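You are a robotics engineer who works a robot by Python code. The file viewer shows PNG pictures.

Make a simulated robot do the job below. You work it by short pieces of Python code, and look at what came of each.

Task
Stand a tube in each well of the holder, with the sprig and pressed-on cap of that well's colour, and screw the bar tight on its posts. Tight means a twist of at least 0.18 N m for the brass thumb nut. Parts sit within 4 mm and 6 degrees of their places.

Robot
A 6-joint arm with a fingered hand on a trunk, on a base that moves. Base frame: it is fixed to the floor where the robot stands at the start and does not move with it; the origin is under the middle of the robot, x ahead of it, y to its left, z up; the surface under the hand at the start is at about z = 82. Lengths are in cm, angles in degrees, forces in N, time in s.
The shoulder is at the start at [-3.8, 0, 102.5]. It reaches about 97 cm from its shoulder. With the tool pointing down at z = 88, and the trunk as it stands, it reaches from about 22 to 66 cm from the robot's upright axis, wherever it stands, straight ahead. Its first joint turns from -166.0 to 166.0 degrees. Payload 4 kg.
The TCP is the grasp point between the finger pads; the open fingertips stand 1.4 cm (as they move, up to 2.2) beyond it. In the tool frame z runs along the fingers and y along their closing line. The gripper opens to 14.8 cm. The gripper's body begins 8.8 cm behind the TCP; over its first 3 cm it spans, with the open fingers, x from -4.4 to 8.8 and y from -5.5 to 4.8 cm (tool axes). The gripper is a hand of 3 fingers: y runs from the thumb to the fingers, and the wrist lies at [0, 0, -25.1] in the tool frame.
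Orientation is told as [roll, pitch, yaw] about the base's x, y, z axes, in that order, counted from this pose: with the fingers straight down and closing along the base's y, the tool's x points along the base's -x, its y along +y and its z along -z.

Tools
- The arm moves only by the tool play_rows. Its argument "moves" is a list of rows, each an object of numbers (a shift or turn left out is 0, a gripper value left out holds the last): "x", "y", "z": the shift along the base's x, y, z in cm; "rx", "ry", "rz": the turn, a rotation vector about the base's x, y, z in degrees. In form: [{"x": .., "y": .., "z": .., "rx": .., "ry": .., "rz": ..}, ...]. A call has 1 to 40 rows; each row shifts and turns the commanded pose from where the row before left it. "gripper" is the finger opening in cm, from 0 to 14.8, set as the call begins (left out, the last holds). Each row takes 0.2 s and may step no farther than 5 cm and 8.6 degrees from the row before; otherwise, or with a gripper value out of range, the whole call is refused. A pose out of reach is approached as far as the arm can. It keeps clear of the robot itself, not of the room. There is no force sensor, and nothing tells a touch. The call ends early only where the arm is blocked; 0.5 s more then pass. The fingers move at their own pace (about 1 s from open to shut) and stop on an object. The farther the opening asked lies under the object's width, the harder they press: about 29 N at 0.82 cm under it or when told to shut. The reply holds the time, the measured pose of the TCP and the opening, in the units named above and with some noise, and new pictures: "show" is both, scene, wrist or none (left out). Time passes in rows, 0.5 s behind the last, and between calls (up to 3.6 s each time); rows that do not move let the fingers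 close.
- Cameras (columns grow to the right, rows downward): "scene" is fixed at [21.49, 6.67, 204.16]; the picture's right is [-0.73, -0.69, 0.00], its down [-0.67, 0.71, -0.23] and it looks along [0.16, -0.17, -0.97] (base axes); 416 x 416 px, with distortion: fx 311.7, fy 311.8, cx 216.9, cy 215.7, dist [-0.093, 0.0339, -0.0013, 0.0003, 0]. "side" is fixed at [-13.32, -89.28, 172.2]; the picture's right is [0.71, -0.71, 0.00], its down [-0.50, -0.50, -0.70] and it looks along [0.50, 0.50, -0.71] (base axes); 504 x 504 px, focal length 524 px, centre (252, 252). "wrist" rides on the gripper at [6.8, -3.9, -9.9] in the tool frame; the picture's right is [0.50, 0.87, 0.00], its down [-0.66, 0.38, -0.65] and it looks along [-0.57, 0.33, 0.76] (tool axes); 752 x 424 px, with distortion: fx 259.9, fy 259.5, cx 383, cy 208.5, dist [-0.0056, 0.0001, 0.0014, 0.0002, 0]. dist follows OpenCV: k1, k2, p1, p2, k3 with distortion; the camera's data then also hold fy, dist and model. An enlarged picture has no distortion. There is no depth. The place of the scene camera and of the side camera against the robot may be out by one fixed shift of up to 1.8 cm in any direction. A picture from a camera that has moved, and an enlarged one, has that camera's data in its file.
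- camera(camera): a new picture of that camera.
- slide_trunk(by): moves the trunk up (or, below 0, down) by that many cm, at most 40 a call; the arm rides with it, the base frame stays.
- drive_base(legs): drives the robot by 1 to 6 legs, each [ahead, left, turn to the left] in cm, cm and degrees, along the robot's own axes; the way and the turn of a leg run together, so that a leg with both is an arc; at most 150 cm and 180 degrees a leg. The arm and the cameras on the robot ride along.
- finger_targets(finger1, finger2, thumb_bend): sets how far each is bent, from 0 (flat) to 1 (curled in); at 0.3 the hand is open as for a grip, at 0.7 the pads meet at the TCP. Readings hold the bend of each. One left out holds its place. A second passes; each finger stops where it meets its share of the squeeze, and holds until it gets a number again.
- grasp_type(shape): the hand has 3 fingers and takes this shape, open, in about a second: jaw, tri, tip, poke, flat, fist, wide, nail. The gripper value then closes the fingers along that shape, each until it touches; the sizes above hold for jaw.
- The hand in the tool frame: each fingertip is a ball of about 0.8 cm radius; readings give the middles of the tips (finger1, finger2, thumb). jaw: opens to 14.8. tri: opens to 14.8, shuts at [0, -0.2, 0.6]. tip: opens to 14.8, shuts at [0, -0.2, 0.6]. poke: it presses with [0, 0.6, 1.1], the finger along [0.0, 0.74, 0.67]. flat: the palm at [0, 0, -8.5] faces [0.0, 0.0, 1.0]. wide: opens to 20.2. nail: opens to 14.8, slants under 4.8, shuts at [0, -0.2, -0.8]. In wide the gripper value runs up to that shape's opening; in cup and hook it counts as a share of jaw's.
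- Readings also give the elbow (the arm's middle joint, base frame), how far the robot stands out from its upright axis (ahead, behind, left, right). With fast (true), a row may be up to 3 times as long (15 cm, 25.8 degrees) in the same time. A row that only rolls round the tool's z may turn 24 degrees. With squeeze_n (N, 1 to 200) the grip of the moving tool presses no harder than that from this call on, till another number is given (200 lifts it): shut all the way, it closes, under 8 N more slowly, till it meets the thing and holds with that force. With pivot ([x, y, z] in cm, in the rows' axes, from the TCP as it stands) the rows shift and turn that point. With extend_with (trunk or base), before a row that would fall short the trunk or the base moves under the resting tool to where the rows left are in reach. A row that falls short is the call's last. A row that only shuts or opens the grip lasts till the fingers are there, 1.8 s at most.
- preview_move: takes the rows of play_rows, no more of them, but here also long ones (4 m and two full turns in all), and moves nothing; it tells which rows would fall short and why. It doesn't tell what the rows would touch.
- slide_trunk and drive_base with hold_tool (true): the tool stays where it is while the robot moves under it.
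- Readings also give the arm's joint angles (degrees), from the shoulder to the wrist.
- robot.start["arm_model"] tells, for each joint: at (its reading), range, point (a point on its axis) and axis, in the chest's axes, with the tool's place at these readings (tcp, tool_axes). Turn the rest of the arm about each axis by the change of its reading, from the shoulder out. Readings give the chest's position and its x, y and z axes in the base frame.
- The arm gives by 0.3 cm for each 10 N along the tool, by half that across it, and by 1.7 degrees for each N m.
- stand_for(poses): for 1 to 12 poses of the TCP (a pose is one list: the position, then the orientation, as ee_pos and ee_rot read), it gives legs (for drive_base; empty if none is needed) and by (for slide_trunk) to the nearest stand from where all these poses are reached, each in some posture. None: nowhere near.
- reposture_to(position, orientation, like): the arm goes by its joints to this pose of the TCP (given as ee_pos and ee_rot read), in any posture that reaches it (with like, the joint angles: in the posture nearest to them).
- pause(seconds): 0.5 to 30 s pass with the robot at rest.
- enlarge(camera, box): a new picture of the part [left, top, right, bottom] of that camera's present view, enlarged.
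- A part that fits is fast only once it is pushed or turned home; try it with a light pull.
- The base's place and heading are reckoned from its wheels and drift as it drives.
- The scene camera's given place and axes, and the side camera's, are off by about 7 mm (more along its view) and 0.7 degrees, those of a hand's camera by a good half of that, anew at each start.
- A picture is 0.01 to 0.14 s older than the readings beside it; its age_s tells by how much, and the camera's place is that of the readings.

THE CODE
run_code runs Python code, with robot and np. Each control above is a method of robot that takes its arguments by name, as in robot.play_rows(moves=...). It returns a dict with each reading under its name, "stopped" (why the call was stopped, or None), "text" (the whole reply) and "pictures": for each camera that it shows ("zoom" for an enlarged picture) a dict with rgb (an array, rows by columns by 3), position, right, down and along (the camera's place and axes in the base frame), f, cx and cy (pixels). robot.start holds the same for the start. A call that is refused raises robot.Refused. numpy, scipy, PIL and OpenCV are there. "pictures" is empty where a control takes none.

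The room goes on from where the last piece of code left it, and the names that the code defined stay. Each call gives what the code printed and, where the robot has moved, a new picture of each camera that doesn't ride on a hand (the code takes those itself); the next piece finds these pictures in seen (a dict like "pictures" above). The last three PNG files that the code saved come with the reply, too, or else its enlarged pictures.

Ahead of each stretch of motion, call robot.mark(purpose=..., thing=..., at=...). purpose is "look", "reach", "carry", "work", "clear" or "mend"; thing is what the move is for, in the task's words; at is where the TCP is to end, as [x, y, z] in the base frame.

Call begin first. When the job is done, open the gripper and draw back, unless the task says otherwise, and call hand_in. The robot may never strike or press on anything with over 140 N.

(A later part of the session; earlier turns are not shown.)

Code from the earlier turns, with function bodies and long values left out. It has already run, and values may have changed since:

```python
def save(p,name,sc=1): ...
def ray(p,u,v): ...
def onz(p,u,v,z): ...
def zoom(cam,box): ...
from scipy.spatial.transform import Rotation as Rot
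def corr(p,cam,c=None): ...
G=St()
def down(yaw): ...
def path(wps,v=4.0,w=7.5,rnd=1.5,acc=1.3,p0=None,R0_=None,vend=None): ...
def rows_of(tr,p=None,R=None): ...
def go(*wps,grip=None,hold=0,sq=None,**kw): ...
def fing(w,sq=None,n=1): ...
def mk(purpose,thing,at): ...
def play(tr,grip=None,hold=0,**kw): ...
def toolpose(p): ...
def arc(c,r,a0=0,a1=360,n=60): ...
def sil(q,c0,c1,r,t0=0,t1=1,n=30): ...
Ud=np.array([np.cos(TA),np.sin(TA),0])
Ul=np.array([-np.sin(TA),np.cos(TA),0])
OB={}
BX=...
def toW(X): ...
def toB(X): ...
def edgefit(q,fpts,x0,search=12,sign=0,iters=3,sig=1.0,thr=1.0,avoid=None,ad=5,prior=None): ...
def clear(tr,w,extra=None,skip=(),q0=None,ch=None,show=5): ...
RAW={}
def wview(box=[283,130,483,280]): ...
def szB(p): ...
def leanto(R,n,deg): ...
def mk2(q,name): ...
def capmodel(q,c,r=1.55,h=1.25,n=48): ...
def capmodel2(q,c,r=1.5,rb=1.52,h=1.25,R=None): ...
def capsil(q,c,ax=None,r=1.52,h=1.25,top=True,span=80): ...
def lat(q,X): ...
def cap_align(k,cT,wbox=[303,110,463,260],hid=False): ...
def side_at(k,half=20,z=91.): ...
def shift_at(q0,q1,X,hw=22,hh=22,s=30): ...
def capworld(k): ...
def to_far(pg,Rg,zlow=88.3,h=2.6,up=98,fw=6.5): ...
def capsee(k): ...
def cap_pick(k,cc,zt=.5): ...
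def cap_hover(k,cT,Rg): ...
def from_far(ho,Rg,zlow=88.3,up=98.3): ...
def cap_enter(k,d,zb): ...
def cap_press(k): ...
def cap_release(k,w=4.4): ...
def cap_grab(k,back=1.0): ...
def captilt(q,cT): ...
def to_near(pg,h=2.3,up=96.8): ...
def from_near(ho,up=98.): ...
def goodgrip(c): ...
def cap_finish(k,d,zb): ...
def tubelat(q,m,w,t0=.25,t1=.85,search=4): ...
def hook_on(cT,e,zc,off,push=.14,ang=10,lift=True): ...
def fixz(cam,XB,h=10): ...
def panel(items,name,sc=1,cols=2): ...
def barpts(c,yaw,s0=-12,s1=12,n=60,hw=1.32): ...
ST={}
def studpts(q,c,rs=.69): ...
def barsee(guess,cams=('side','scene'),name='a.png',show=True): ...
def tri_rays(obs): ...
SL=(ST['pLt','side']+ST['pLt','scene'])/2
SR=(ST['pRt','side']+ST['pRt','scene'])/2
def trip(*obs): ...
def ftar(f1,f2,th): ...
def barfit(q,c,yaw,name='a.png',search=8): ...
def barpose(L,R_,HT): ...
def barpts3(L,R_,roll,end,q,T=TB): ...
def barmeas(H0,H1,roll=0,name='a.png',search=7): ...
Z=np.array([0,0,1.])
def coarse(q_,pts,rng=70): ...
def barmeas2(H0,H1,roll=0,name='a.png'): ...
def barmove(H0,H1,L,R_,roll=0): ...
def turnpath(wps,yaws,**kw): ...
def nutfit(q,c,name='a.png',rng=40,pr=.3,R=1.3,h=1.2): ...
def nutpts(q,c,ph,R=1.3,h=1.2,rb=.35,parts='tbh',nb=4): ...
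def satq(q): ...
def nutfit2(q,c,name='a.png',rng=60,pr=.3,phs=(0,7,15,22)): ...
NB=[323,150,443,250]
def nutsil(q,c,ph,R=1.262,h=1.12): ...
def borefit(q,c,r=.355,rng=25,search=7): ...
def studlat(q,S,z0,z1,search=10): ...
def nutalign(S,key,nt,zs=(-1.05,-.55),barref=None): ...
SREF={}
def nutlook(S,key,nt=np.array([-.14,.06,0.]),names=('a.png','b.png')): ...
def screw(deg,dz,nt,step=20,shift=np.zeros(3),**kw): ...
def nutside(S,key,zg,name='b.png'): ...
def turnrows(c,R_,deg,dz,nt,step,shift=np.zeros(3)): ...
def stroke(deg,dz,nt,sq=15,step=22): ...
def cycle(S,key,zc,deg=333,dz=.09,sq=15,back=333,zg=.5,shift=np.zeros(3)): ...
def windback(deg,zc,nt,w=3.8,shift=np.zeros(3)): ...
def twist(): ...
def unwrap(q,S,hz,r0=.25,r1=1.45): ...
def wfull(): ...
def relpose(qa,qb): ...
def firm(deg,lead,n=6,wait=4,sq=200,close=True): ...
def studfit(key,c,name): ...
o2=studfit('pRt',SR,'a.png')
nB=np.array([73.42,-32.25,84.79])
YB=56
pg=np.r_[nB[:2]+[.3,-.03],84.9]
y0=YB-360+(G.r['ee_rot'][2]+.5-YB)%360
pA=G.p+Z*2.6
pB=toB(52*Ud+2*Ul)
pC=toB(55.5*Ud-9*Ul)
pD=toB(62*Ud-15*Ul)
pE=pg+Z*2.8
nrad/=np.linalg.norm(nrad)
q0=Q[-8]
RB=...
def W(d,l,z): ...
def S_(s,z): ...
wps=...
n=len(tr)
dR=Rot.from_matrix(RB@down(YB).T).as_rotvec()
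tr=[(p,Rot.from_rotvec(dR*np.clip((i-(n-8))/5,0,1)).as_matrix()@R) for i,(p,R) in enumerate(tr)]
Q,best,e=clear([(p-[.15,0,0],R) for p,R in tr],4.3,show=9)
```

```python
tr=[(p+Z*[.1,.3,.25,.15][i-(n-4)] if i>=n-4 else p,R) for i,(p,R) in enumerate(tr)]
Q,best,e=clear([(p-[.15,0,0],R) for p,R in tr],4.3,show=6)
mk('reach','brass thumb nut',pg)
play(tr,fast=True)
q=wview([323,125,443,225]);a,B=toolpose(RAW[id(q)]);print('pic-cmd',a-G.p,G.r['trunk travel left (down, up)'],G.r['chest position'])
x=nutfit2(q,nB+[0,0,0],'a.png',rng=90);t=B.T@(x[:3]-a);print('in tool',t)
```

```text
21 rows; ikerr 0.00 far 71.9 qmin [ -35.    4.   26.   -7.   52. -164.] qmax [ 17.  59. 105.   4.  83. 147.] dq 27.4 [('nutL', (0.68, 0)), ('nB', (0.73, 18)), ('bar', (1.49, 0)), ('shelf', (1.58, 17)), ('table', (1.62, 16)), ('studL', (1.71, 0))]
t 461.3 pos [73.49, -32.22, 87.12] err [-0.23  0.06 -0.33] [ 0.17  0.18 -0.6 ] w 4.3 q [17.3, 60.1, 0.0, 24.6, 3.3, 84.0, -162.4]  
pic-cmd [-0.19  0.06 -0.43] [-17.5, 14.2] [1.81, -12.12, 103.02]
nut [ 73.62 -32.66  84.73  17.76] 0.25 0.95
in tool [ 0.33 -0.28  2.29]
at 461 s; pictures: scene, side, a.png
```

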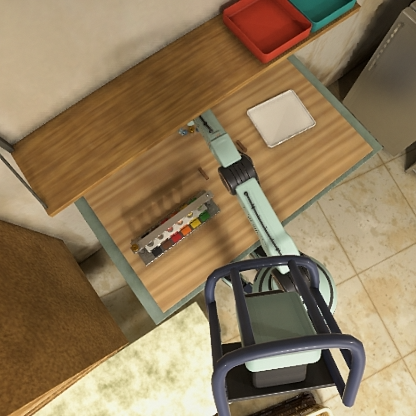

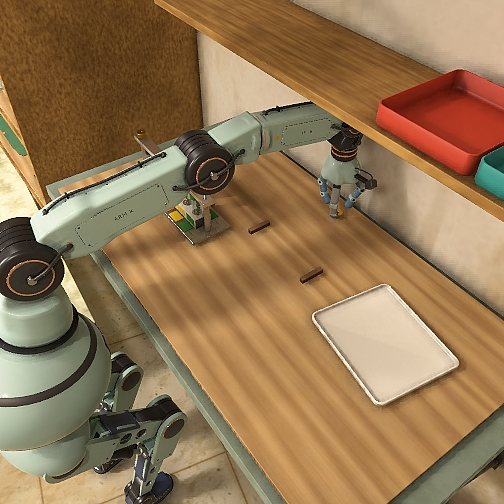

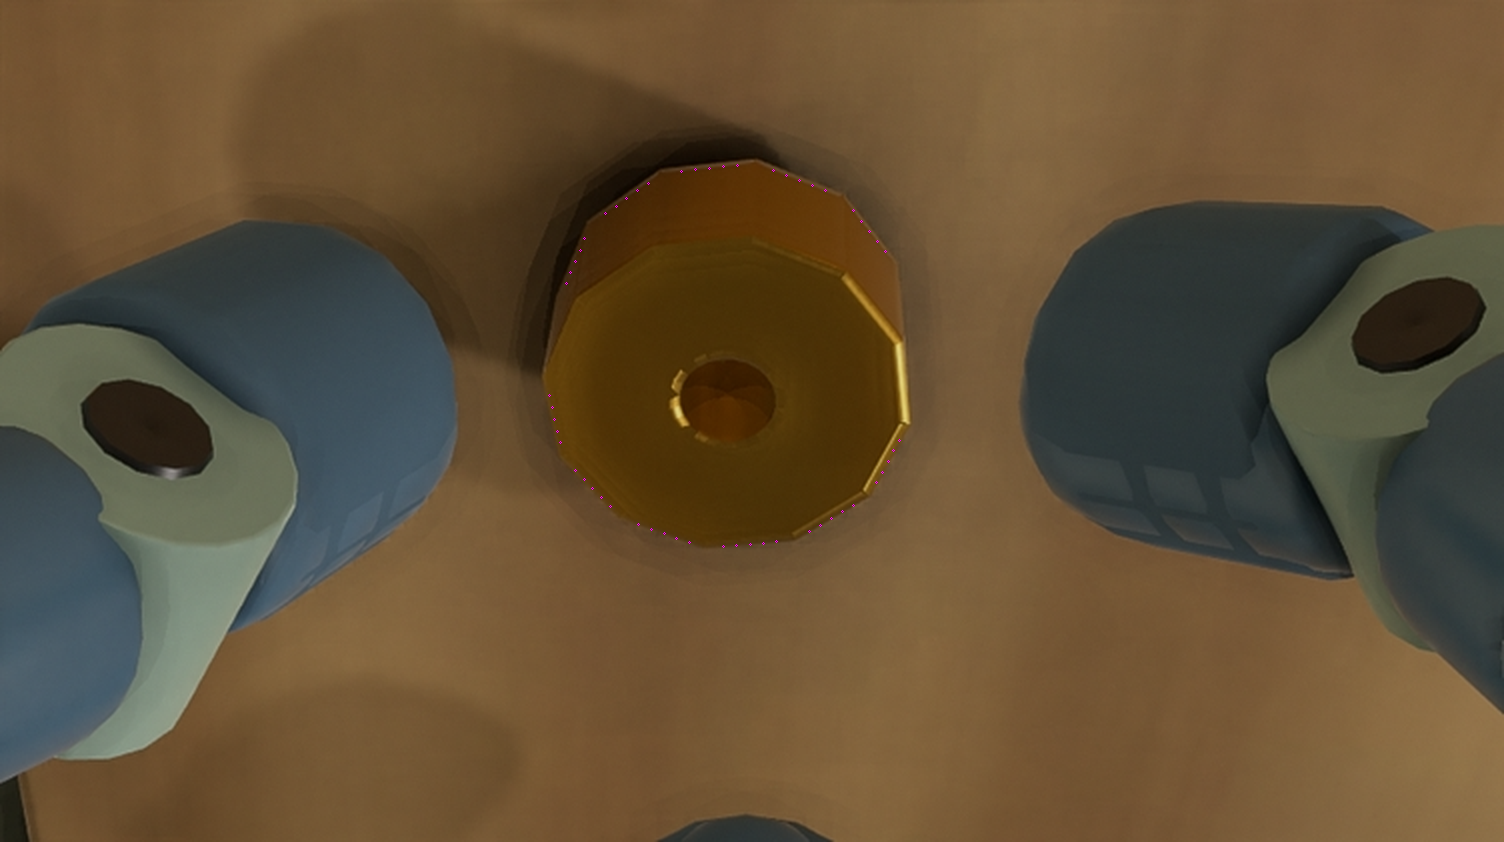

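```python
pg=G.p+G.R@np.r_[t[0]+.02,t[1]+.03,t[2]];pg[2]=84.88;print(pg)
mk('reach','brass thumb nut',pg)
play(path([(pg+[0,0,1.3],None,.9),(pg,None,.6)],rnd=.4))
q=wview(NB);a,B=toolpose(RAW[id(q)]);x=nutfit2(q,x[:3],'b.png');t=B.T@(x[:3]-a);print('in tool',t,'pic-cmd',a-G.p,G.r['fingertips'])
if np.hypot(*t[:2])<.35 and -.2<t[2]<.25:
    fing(0,sq=15);print(G.r['fingertips'])
    mk('carry','brass thumb nut',np.r_[SR[:2],96.5])
    go((G.p+[0,0,1.2],None,1.2),(G.p+[0,0,1.7]-1.2*nrad,None,1.5),rnd=.4);print(G.r['fingertips'])
    q=wview(NB);a,B=toolpose(RAW[id(q)]);x=nutfit2(q,a+B@[0,-.05,.05],'c.png');NT2=B.T@(x[:3]-a);print('in tool',NT2)
```

```text
[ 73.78 -32.72  84.88]
t 462.3 pos [73.67, -32.61, 84.59] err [-0.11  0.11 -0.29] [ 0.22  0.26 -0.6 ] w 4.3 q [17.5, 61.3, 0.0, 26.1, 3.4, 81.4, -162.8]  
nut [ 73.62 -32.51  84.61  17.98] 0.27 0.84
in tool [-0.09 -0.01  0.05] pic-cmd [-0.22  0.15 -0.23] [[2.43, 1.41, 0.57], [-2.59, 1.51, 0.58], [-0.02, -2.85, 0.65]]
t 464.2 pos [73.75, -32.48, 84.7] err [-0.03  0.24 -0.18] [ 0.17  0.18 -0.6 ] w 2.18 q [17.5, 61.3, 0.0, 26.3, 3.4, 81.2, -162.8]  
[[1.58, 0.8, 0.51], [-1.61, 0.99, 0.45], [0.01, -1.4, 0.58]]
t 465.3 pos [72.38, -32.25, 86.45] err [-0.25  0.14 -0.13] [ 0.17  0.18 -0.6 ] w 2.18 q [17.6, 54.7, 0.0, 36.8, 3.5, 77.2, -163.2]  
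[[1.39, 0.81, 0.58], [-1.61, 0.99, 0.45], [0.01, -1.4, 0.58]]
nut [ 72.31 -31.88  86.49  18.74] 0.22 0.6
in tool [-0.27  0.28  0.  ]
at 465 s; pictures: scene, side, b.png, c.png
```

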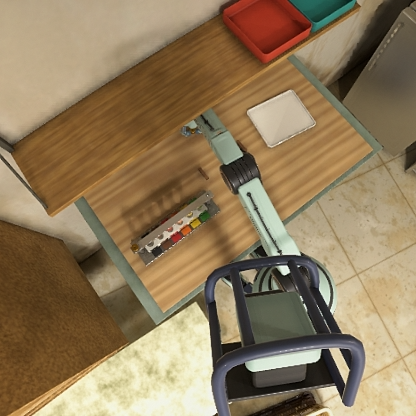

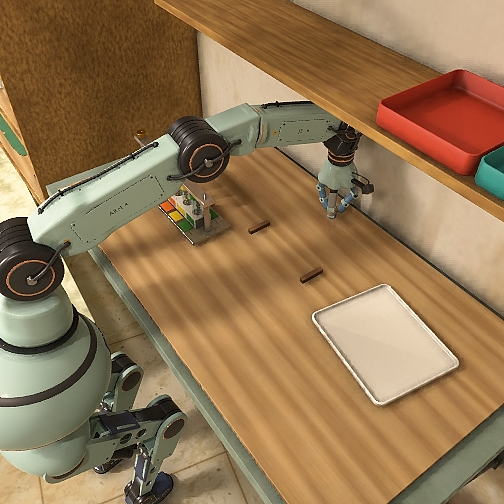

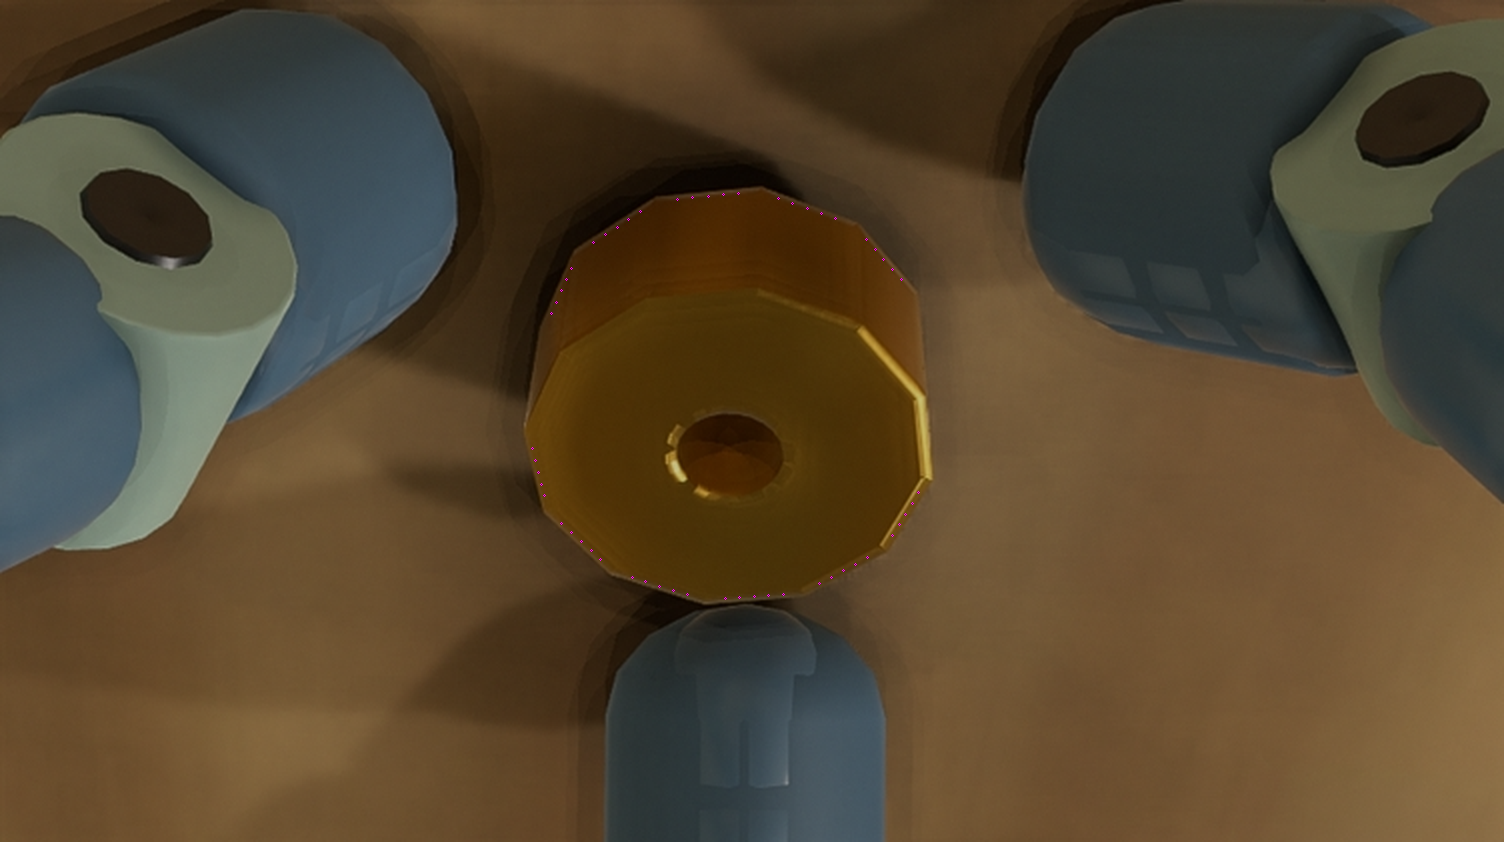

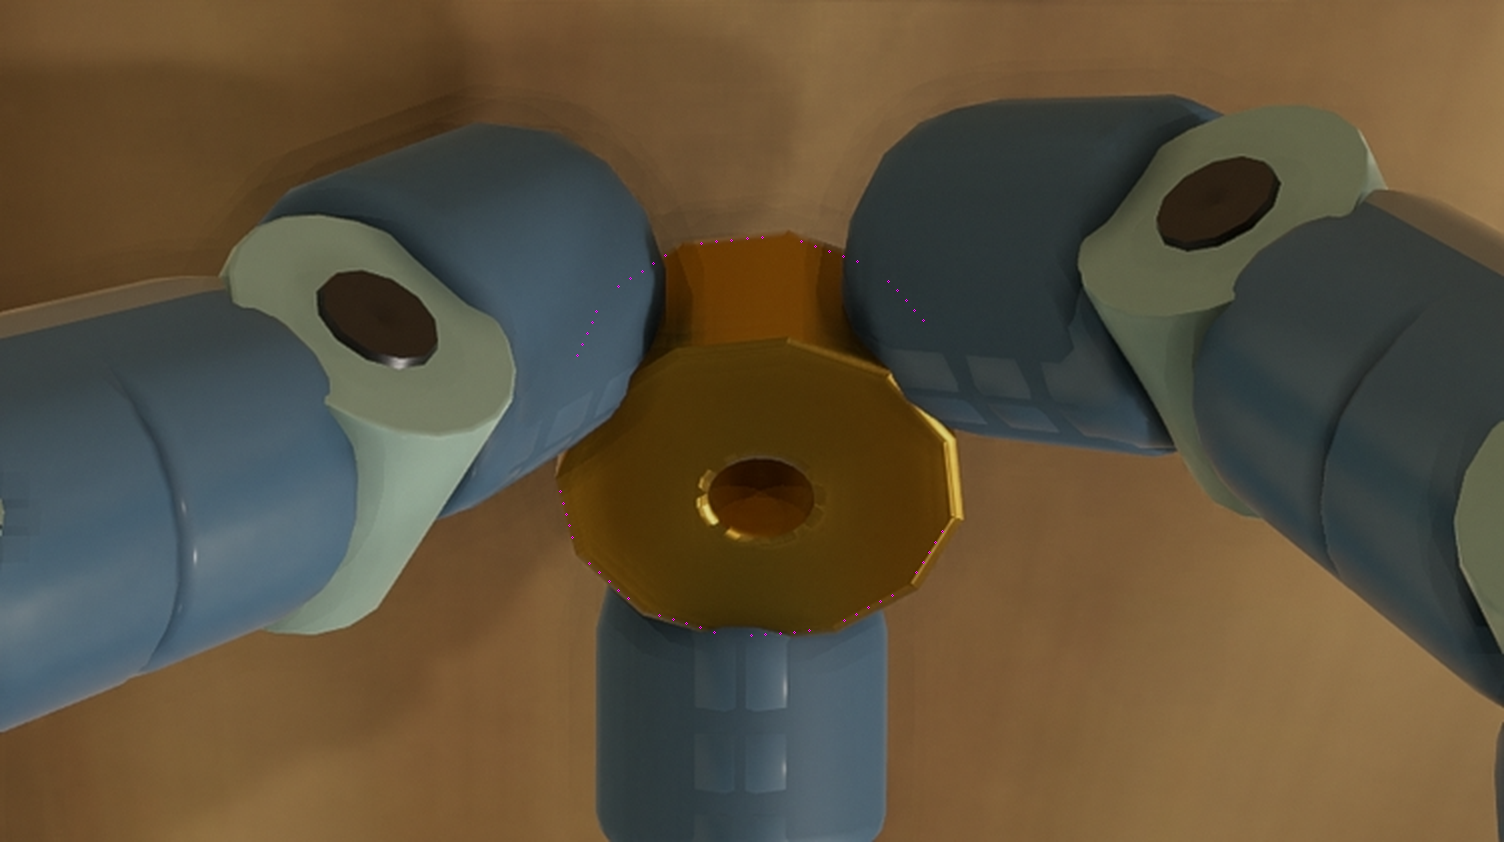

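```python
SR0=SR.copy();SR=SR0+[-.03,.06,0];SREF['pRt']=o2['side'].copy();OB.pop('nB',None)
NT=np.array([-.2,.25,0.]);Rr=down(52)
ho=SR+[.2,-.12,1.5+1.0]-Rr@NT
wps=[(S_(7,86.5),None,3.2),(S_(13,86.8),None),(W(60,-16,89.3),Rr),(W(55,-14,95.),None),(ho+2.2*Ud-2.5*Ul+Z*1.1,None,2.8),(ho+Z*1.,None,1.8),(ho,None,.8)]
tr=path(wps,v=3.6,rnd=.9)
Q,best,e=clear([(p-[.15,0,0],R) for p,R in tr],2.2,extra=np.array([[0,0,.4,1.2]]),show=8);print([p.round(1) for p,R in tr])
```

```text
15 rows; ikerr 0.00 far 69.8 qmin [   4.   -1.   43.    1.   53. -165.] qmax [  18.   52.  113.    4.   74. -146.] dq 12.6 [('studR', (0.86, 14)), ('table', (1.63, 2)), ('shelf', (1.7, 2)), ('bar', (2.04, 14)), ('rest1', (2.87, 5)), ('postR', (2.96, 14)), ('tG', (3.53, 14)), ('tY', (5.63, 14))]
[array([ 71.8, -32.1,  86.6]), array([ 69.7, -31.5,  86.5]), array([ 66.8, -30.7,  86.5]), array([ 63.6, -29.7,  86.7]), array([ 60.5, -28.4,  87.2]), array([ 57.9, -26.5,  88.4]), array([ 55.4, -24.7,  90.1]), array([ 53.4, -23.5,  92.6]), array([ 51.5, -22.3,  94.9]), array([ 50.2, -20.5,  96.5]), array([ 49. , -18.7,  98.1]), array([ 47.9, -17.1,  99.1]), array([ 47. , -15.6,  99.2]), array([ 46.4, -14.7,  98.7]), array([ 46.3, -14.5,  98.2])]
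at 465 s; pictures: none, as the robot has not moved
```

```python
play(tr)
d,hz,q,qs=nutalign(SR,'pRt',NT)
```

```text
t 468.6 pos [46.14, -14.23, 97.8] err [-0.12  0.22 -0.36] [-0.11  0.34 -0.7 ] w 0.0 q [3.7, -0.4, 0.0, 112.7, 0.8, 57.2, -145.1]  
bore in tool [-0.72  0.02 -0.  ] 0.37 0.37 side 0.33 0.47 stud 0.45 0.18 [ 0.07 -0.01  0.  ] | lat 0.460 -0.060 move [-0.58 -0.84  0.  ] nut top over stud top 1.66 wrist-only [-0.5  -0.23]
at 469 s; pictures: scene, side, a.png, b.png
```

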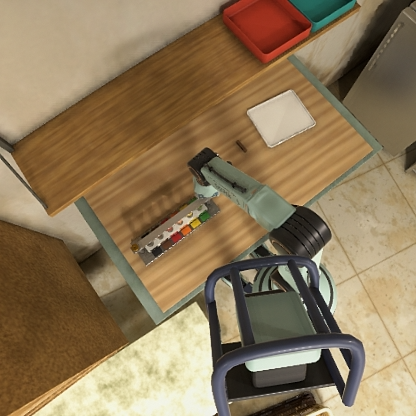

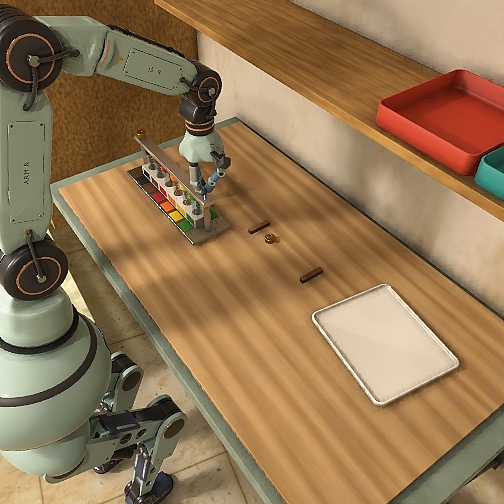

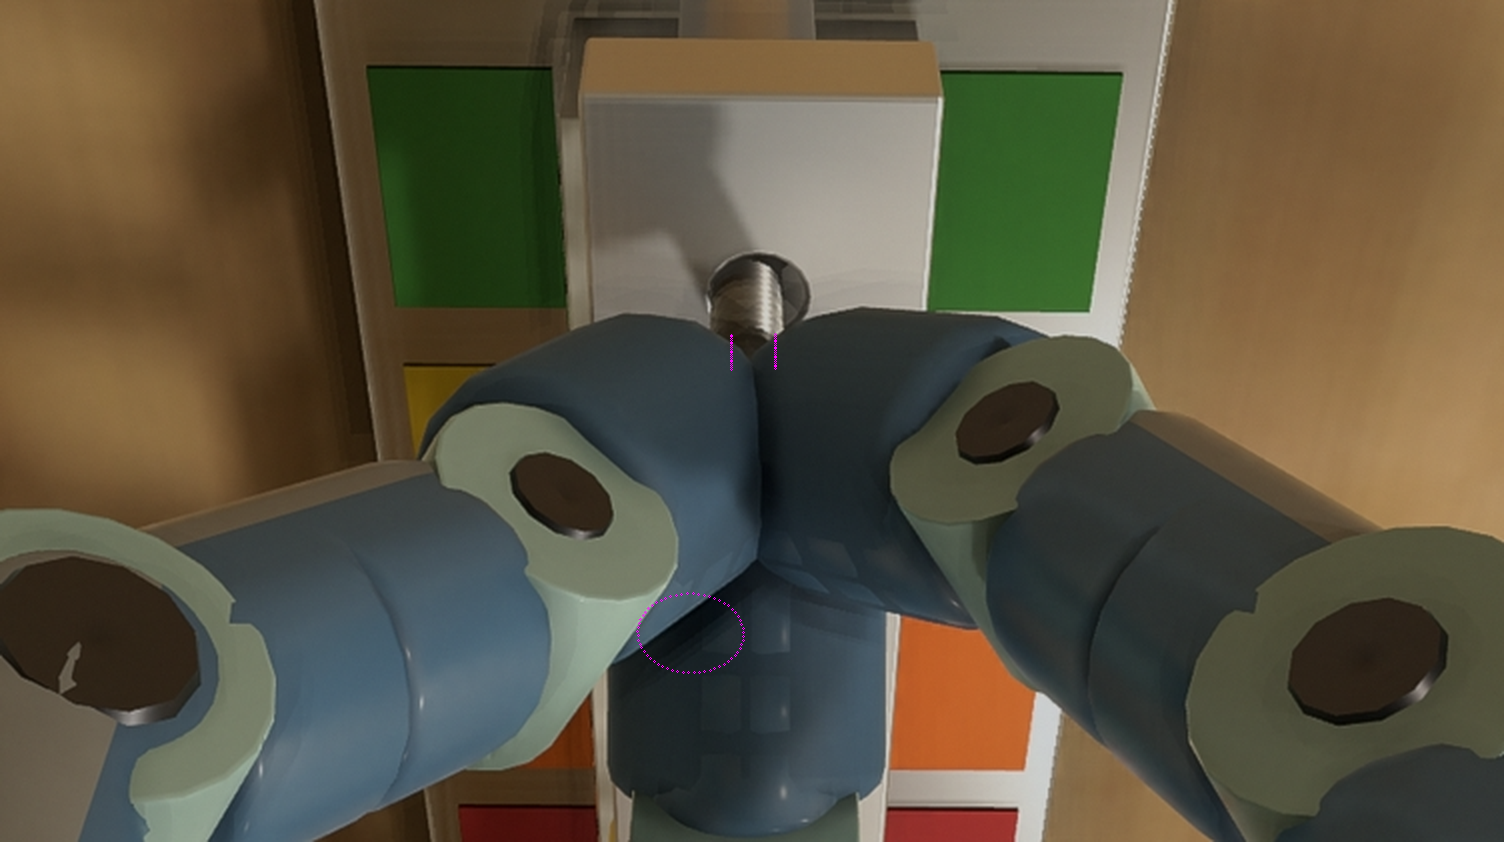

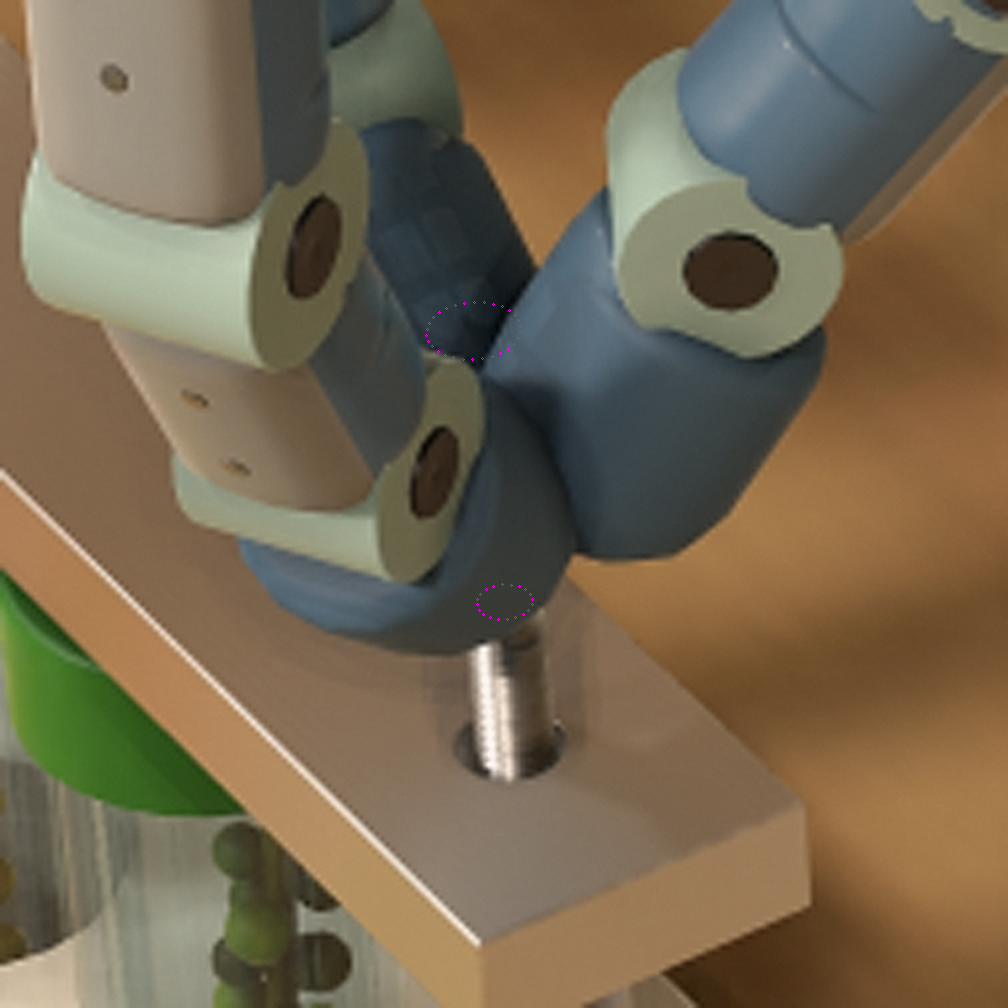

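```python
qs=szB(corr(zoom('side',[245,212,289,256]),'side'));save(qs['rgb'],'a.png',2)
c=onz(qs,(270-245)*504/44,(237-212)*504/44,84.6);print(c)
qc=fixz('scene',c,h=10);save(qc['rgb'],'b.png',2)
print(G.r['fingertips'],G.r['bend'])
```

```text
[ 54.93 -26.49  84.6 ]
[[0.5, 0.46, 0.67], [-0.54, 0.37, 0.61], [0.05, -0.47, 0.56]] [0.7, 0.7, 0.7]
at 469 s; pictures: a.png, b.png
```

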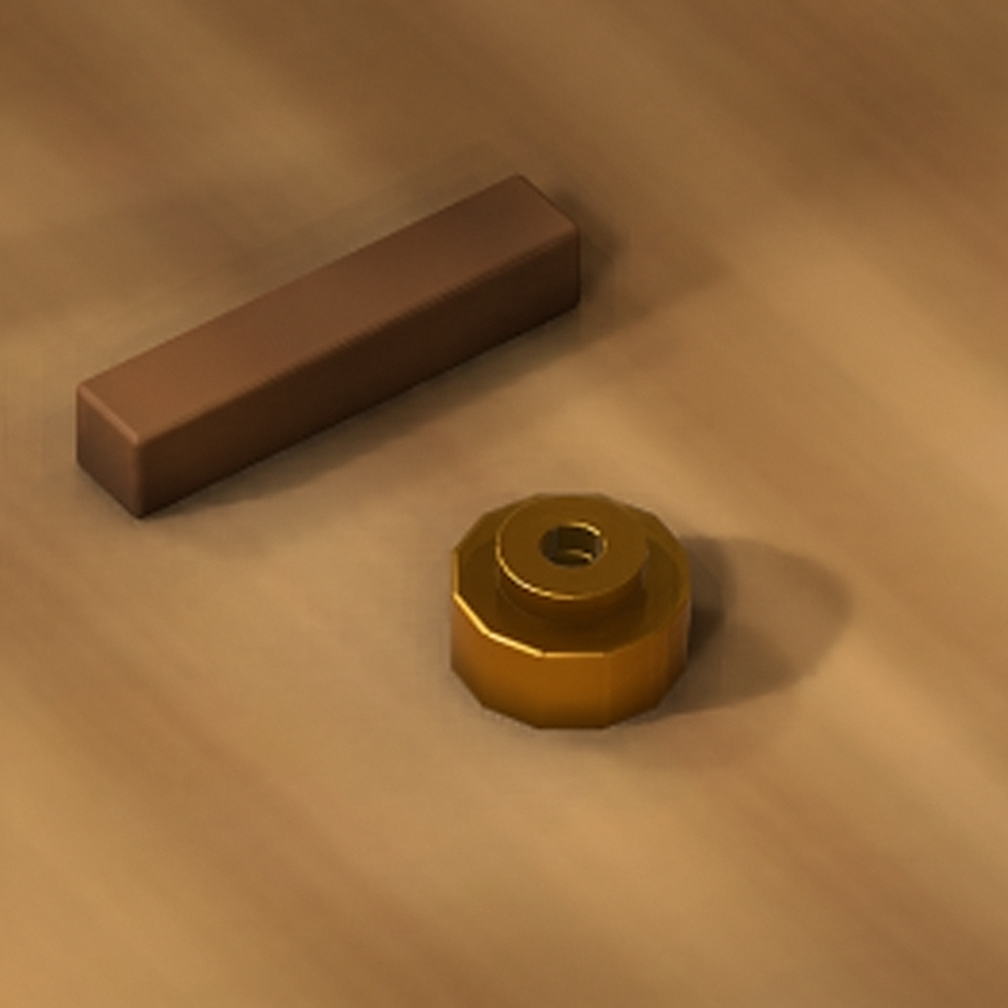

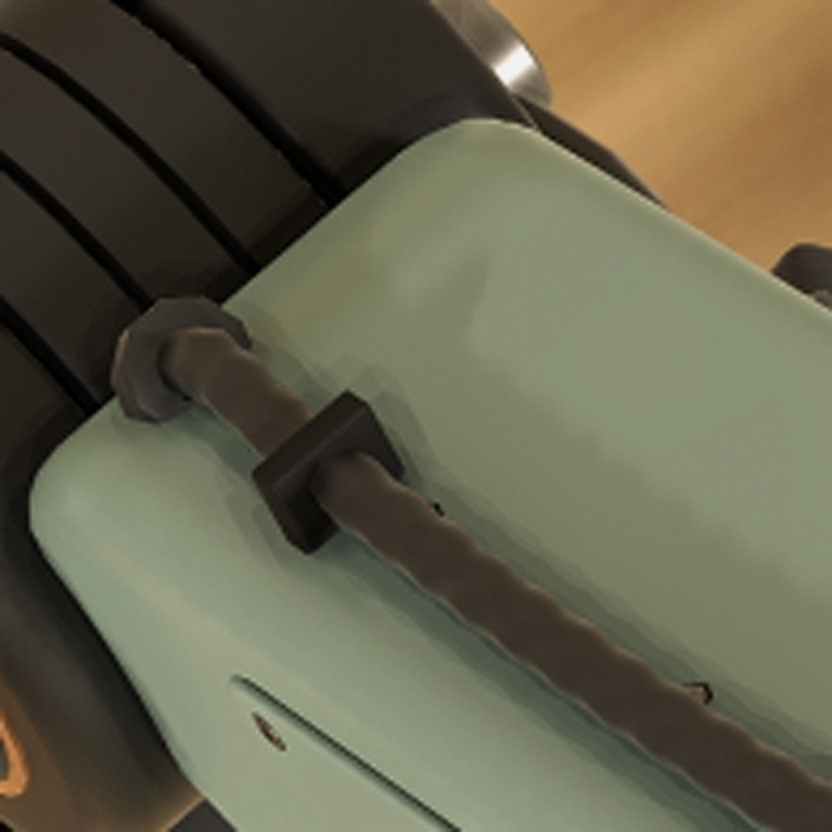

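```python
RT=[onz(qs,u/2,v/2,84.5) for u,v in((78,388),(135,444),(580,225),(520,175))];RT=np.array(RT)
UdB,UlB=G.Rw@Ud,G.Rw@Ul
print('rest top corners',RT.round(2),'Ud',(toW(RT)@Ud).round(2),'Ul',(toW(RT)@Ul).round(2))
def zon(q,uv,P): o_,d=ray(q,*uv);s=((P-o_)[:2]@d[:2])/(d[:2]@d[:2]);return (o_+s*d)[2]
print('rest bottom z',zon(qs,(142/2,518/2),RT[1]),zon(qs,(580/2,300/2),RT[2]))
nI=onz(qs,572/2,545/2,84.8);print('nut',nI,toW(nI)@Ud,toW(nI)@Ul)
import math
def sim(mu,mub,muf,tippath,x0=-.45,z0=None,th0=0,H=1.2,Wd=1.0,T=1.5,dt=1e-4,tc=.006,rec=False):
    V=[(-1.25,-.63),(1.25,-.63),(1.25,.47),(.8,.47),(.8,.87),(-.8,.87),(-.8,.47),(-1.25,.47)];boxes=[(-1.25,1.25,-.63,.47),(-.8,.8,.47,.87)]
    x,z,th,vx,vz,w=x0,(H+.63 if z0 is None else z0),th0,0,0,0;I=.55;k=.5/tc**2;b=1/tc;out=[];anch={}
    for it in range(int(T/dt)):
        t=it*dt;c,s=math.cos(th),math.sin(th);Fx,Fz,M=0,-981,0;C=[]   # th>0: front (+x) end goes down
        for i,(a,bb) in enumerate(V):
            rx,rz=a*c+bb*s,-a*s+bb*c;px,pz=x+rx,z+rz
            if pz<0: C.append((('t',i),rx,rz,0,1,-pz,mu,0,0))
            if -Wd<px<0 and pz<H:
                m=min((H-pz,0,1),(-px,1,0),(px+Wd,-1,0));C.append((('b',i),rx,rz,m[1],m[2],m[0],mub,0,0))
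        fx,fz=tippath(t);f2=tippath(t+dt);ux,uz=(f2[0]-fx)/dt,(f2[1]-fz)/dt
        for j,(px,pz,R,m_,u1,u2) in enumerate(((0,H,0,mub,0,0),(-Wd,H,0,mub,0,0),(fx,fz,.8,muf,ux,uz))):
            a,bb=(px-x)*c-(pz-z)*s,(px-x)*s+(pz-z)*c
            for n_,(a0,a1,b0,b1) in enumerate(boxes):
                qa_,qb_=min(max(a,a0),a1),min(max(bb,b0),b1);d=math.hypot(a-qa_,bb-qb_)
                if d>0:
                    if d>=R: continue
                    na,nb,p=(qa_-a)/d,(qb_-bb)/d,R-d
                else: p,na,nb=min((a-a0,1,0),(a1-a,-1,0),(bb-b0,0,1),(b1-bb,0,-1));p+=R
                C.append((('p',j,n_),qa_*c+qb_*s,-qa_*s+qb_*c,na*c+nb*s,-na*s+nb*c,p,m_,u1,u2))
        new={}
        for key,rx,rz,nx,nz,p,m_,u1,u2 in C:
            ex,ez=vx+w*rz-u1,vz-w*rx-u2;vn=ex*nx+ez*nz;vt=ex*nz-ez*nx;N=max(0,k*p-b*vn)
            e=anch.get(key,0)+vt*dt;Ft=-k*e-b*vt
            if abs(Ft)>m_*N: Ft=math.copysign(m_*N,Ft);e=math.copysign(min(abs(e),m_*N/k),e)
            new[key]=e;gx,gz=N*nx+Ft*nz,N*nz-Ft*nx;Fx+=gx;Fz+=gz;M+=rz*gx-rx*gz
        anch=new;vx+=Fx*dt;vz+=Fz*dt;w+=M/I*dt;x+=vx*dt;z+=vz*dt;th+=w*dt
        if it%1000==0: out.append((round(t,1),round(fx,1),round(x,2),round(math.degrees(th))))
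    return (round(x,2),round(z,2),round(math.degrees(th))),out
for mu in(.3,.5,.8,1.1):
    lean,_=sim(mu,mu,1.,lambda t:(-2.6+min(t*2,.75),2.2),T=.9)
    full,o_=sim(mu,mu,1.,lambda t:(-2.6+min(t*3,5),2.2),T=2.0)
    print(mu,'pushed off only',lean,'straight push',full,[a[3] for a in o_])
```

```text
rest top corners [[ 53.34 -20.69  84.5 ]
 [ 53.15 -21.75  84.5 ]
 [ 59.04 -22.64  84.5 ]
 [ 59.17 -21.61  84.5 ]] Ud [56.64 56.62 62.58 62.54] Ul [-12.06 -13.14 -13.09 -12.05]
rest bottom z 83.42810416871406 83.4127693270051
nut [ 55.08 -26.33  84.8 ] 59.25094446375405 -17.36342195110369
0.3 pushed off only (3.63, 0.83, 180) straight push (3.93, 0.83, 181) [0, 2, 4, 22, 89, 128, 181, 180, 180, 180, 180, 180, 180, 180, 180, 180, 181, 181, 181, 181]
0.5 pushed off only (0.12, 1.72, 7) straight push (3.9, 0.82, 182) [0, 3, 5, 8, 51, 75, 103, 88, 91, 91, 94, 102, 113, 146, 180, 180, 182, 182, 182, 182]
0.8 pushed off only (0.06, 1.7, 8) straight push (2.41, 0.84, 108) [0, 4, 6, 10, 17, 28, 42, 47, 53, 60, 67, 72, 78, 85, 91, 98, 104, 108, 108, 108]
1.1 pushed off only (-0.0, 1.69, 9) straight push (2.27, 0.86, 104) [0, 4, 7, 12, 18, 27, 37, 42, 47, 53, 60, 67, 73, 79, 86, 93, 100, 104, 104, 104]
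at 469 s; pictures: none, as the robot has not moved
```

```python
for hz_,v_ in((2.1,3),(2.35,3),(2.2,5)):
    print(hz_,v_,[sim(mu,mu,mf,lambda t:(-2.6+min(t*v_,6.0),hz_),T=6/v_+.35,tc=.003,H=1.15)[0] for mu,mf in((.35,1.),(.6,1.2),(1.,1.2))])
BX['rest1']=(np.r_[(59.6*Ud-12.58*Ul)[:2],84.5],3.,.55,84.5);BX['rest2']=(np.r_[(59.6*Ud-30.5*Ul)[:2],84.5],3.,1.5,84.5)
OB['nB']=(*toW(nI)[:2],1.3,84.8)
Yf=-8.7;Rf=down(Yf);pg=np.r_[nI[:2]+[.2,-.1],84.9]
tr=turnpath([(G.p+Z*.9+1.2*UdB-1.5*UlB,2),(W(54,-13,96.5),),(W(56.5,-16.3,91.5),),(pg+Z*3.1,2)],[52,52,30,2,Yf],v=3.6,w=12,rnd=.9)
Q,best,e=clear([(p-[.15,0,.2],R) for p,R in tr],4.0,show=6)
clear([(pg-[.15,0,0],Rf)],4.0,q0=Q[-1])
clear([(W(59.3,l,86.1),Rf) for l in(-12.6,-10,-8,-5.5)],5.0,q0=Q[-1],skip=('nB',))
```

```text
2.1 3 [(5.17, 0.86, 180), (5.43, 1.31, 47), (2.84, 0.88, 121)]
2.35 3 [(3.71, 0.86, 180), (3.6, 0.86, 180), (2.7, 0.96, 123)]
2.2 5 [(5.04, 0.86, 180), (5.36, 1.3, 45), (2.79, 0.9, 122)]
10 rows; ikerr 0.00 far 53.4 qmin [   5.   -0.   97.    1.   50. -147.] qmax [  17.   22.  112.    4.   59. -100.] dq 9.0 [('studR', (1.69, 1)), ('nB', (1.96, 9)), ('bar', (2.27, 0)), ('table', (3.0, 9)), ('rest1', (3.01, 9)), ('postR', (3.42, 0))]
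1 rows; ikerr 0.00 far 52.9 qmin [  17.   25.   98.    4.   47. -101.] qmax [  17.   25.   98.    4.   47. -101.] dq 0 [('table', (0.1, 0)), ('nB', (0.65, 0)), ('rest1', (1.5, 0)), ('base', (5.95, 0)), ('rest2', (6.11, 0))]
4 rows; ikerr 0.00 far 53.0 qmin [  3.  23.  98.   1.  48. -94.] qmax [ 11.  23.  99.   3.  48. -85.] dq 3.4 [('rest1', (0.1, 2)), ('table', (1.3, 3)), ('base', (1.84, 3)), ('bar', (1.96, 3)), ('studR', (3.01, 3))]
at 469 s; pictures: none, as the robot has not moved
```

```python
def mkp(pts,v=3.):
    xs,zs=zip(*pts)
    def f(t):
        x=xs[0]+min(t*v,xs[-1]-xs[0]);return x,float(np.interp(x,xs,zs))
    return f,(xs[-1]-xs[0])/v+.35
for pts in([(-2.6,2.25),(-1.2,2.25),(0,2.55),(3.8,2.55)],[(-2.6,2.25),(-1.2,2.25),(0,2.7),(3.8,2.7)],[(-2.6,2.35),(-1.2,2.35),(0,2.85),(3.8,2.85)],[(-2.6,2.1),(-1.2,2.1),(0,2.4),(3.8,2.4)]):
    f,T=mkp(pts);print(pts[1:3],[sim(mu,mu,mf,f,T=T,tc=.003,H=1.15)[0] for mu,mf in((.3,1.),(.45,1.),(.6,1.2),(.8,1.2),(1.,1.))])
```

```text
[(-1.2, 2.25), (0, 2.55)] [(3.73, 0.86, 180), (3.53, 0.86, 180), (3.68, 0.86, 180), (3.02, 0.98, 135), (2.98, 0.99, 135)]
[(-1.2, 2.25), (0, 2.7)] [(3.73, 0.86, 180), (3.53, 0.86, 180), (3.68, 0.86, 180), (3.23, 0.96, 150), (3.14, 0.97, 146)]
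[(-1.2, 2.35), (0, 2.85)] [(3.79, 0.86, 180), (3.61, 0.86, 180), (3.6, 0.86, 180), (3.17, 1.02, 149), (3.05, 1.04, 143)]
[(-1.2, 2.1), (0, 2.4)] [(3.77, 0.86, 180), (3.63, 0.86, 180), (3.94, 0.86, 180), (3.09, 0.93, 134), (3.06, 0.94, 134)]
at 469 s; pictures: none, as the robot has not moved
```

```python
mk('mend','brass thumb nut',pg)
play(tr,grip=4.0,fast=True)
q=wview([323,125,443,225]);a,B=toolpose(RAW[id(q)]);print('pic-cmd',a-G.p)
x=nutfit2(q,nI-Z*.4,'a.png',rng=90,pr=.1);t=B.T@(x[:3]-a);print('knurl top in tool',t)
```

```text
t 471.1 pos [55.15, -26.24, 88.02] err [-0.13  0.19  0.02] [ 0.43  0.14 -0.5 ] w 4.04 q [17.1, 22.1, 0.0, 97.0, 4.5, 50.9, -100.3]  
pic-cmd [-0.24  0.12 -0.1 ]
nut [ 55.09 -26.59  84.44  -0.46] 0.45 1.05
knurl top in tool [-0.12 -0.29  3.46]
at 471 s; pictures: scene, side, a.png
```

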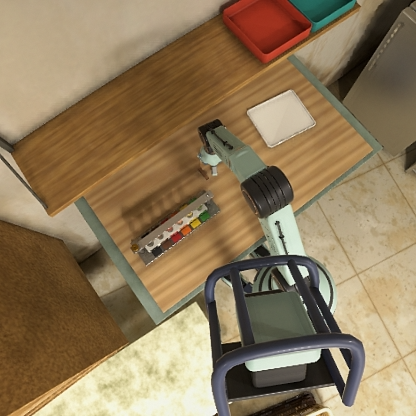

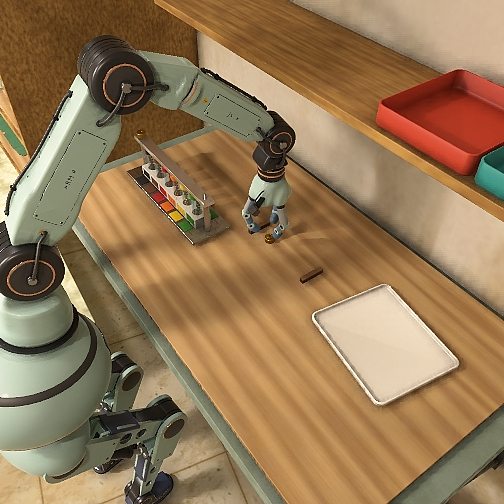

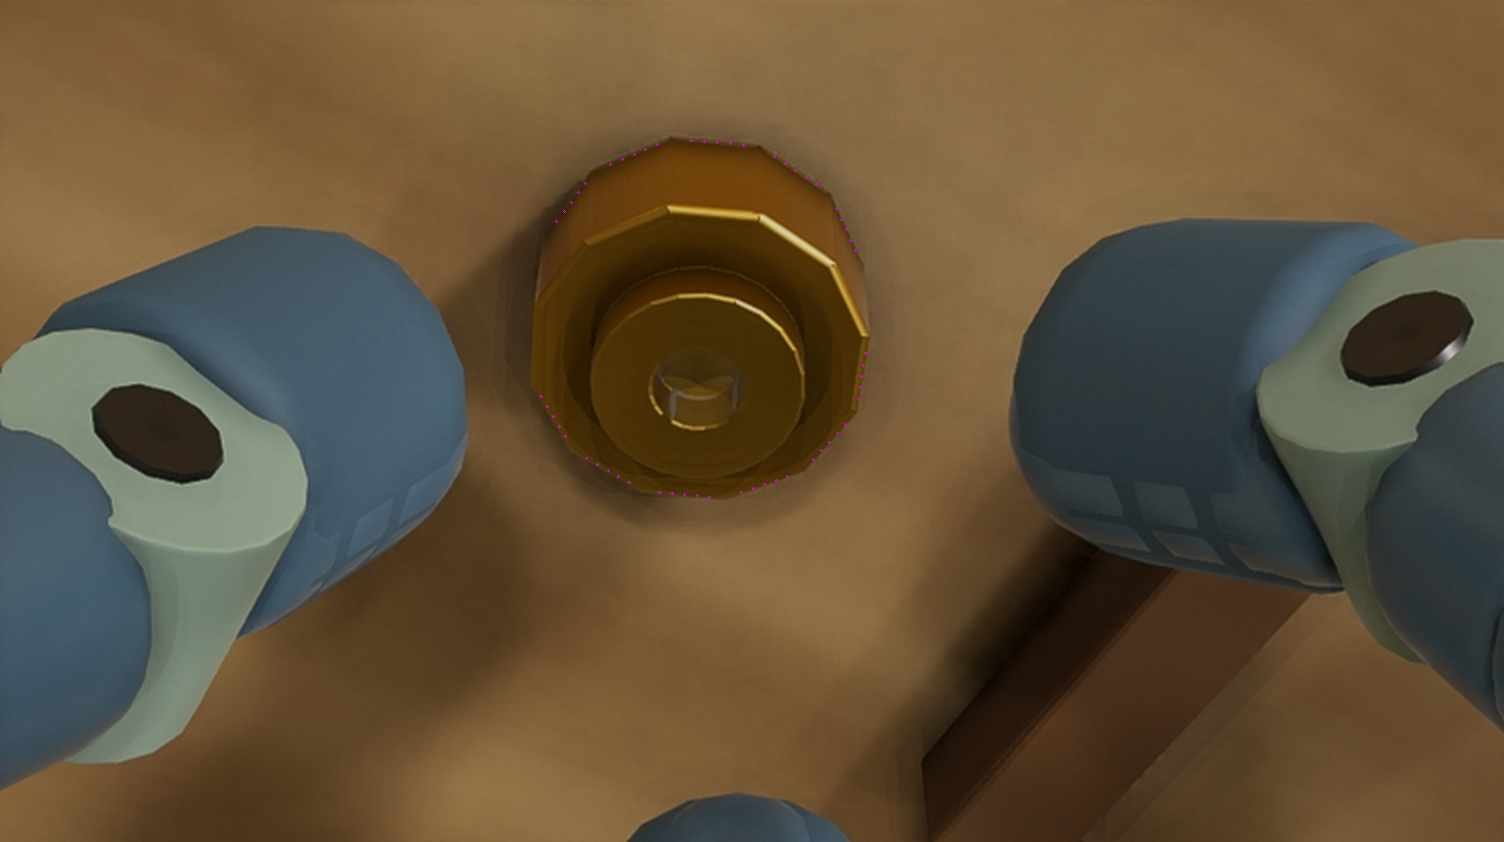

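```python
pg=G.p+G.R@np.r_[t[0],t[1]+.12,t[2]-.27]
play(path([(pg+[0,0,1.3],None,.9),(pg,None,.5)],rnd=.4))
q=wview(NB);a,B=toolpose(RAW[id(q)]);x=nutfit2(q,x[:3],'b.png',pr=.1);t=B.T@(x[:3]-a);print('in tool',t,'pic-cmd',a-G.p,G.r['fingertips'])
if np.hypot(*t[:2])<.35 and t[2]<.45:
    fing(1.6,sq=6);print(G.r['fingertips'])
    go((G.p+[0,0,1.75],None,.8));print(G.r['fingertips'])
    q=wview(NB);a,B=toolpose(RAW[id(q)]);x=nutfit2(q,a+B@t,'c.png',pr=.1);t=B.T@(x[:3]-a);print('in tool',t,'pic-cmd',a-G.p)
```

```text
t 472.6 pos [55.28, -26.33, 84.75] err [-0.09  0.28 -0.06] [ 0.41  0.04 -0.4 ] w 4.04 q [17.1, 25.3, 0.0, 97.6, 4.8, 47.1, -100.7]  
nut [ 55.   -26.56  84.46  29.53] 0.51 0.84
in tool [ 0.16 -0.07  0.38] pic-cmd [-0.2   0.09  0.03] [[2.39, 1.38, 0.56], [-2.41, 1.41, 0.59], [0.0, -2.81, 0.67]]
t 473.7 pos [55.24, -26.49, 84.7] err [-0.13  0.12 -0.11] [ 0.41  0.04 -0.4 ] w 2.46 q [17.0, 25.3, 0.0, 97.6, 4.8, 47.1, -100.7]  
[[1.6, 0.9, 0.54], [-1.5, 0.93, 0.47], [-0.08, -1.87, 0.47]]
t 474.8 pos [55.17, -26.55, 86.33] err [-0.2   0.06 -0.23] [ 0.41  0.04 -0.4 ] w 2.48 q [17.3, 23.8, 0.0, 97.1, 4.7, 49.2, -100.7]  
[[1.6, 0.9, 0.54], [-1.52, 0.84, 0.53], [-0.08, -1.87, 0.47]]
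nut [ 54.96 -26.65  86.03  -0.15] 0.25 0.73
in tool [ 0.13 -0.11  0.26] pic-cmd [-0.26  0.05 -0.27]
at 475 s; pictures: scene, side, b.png, c.png
```

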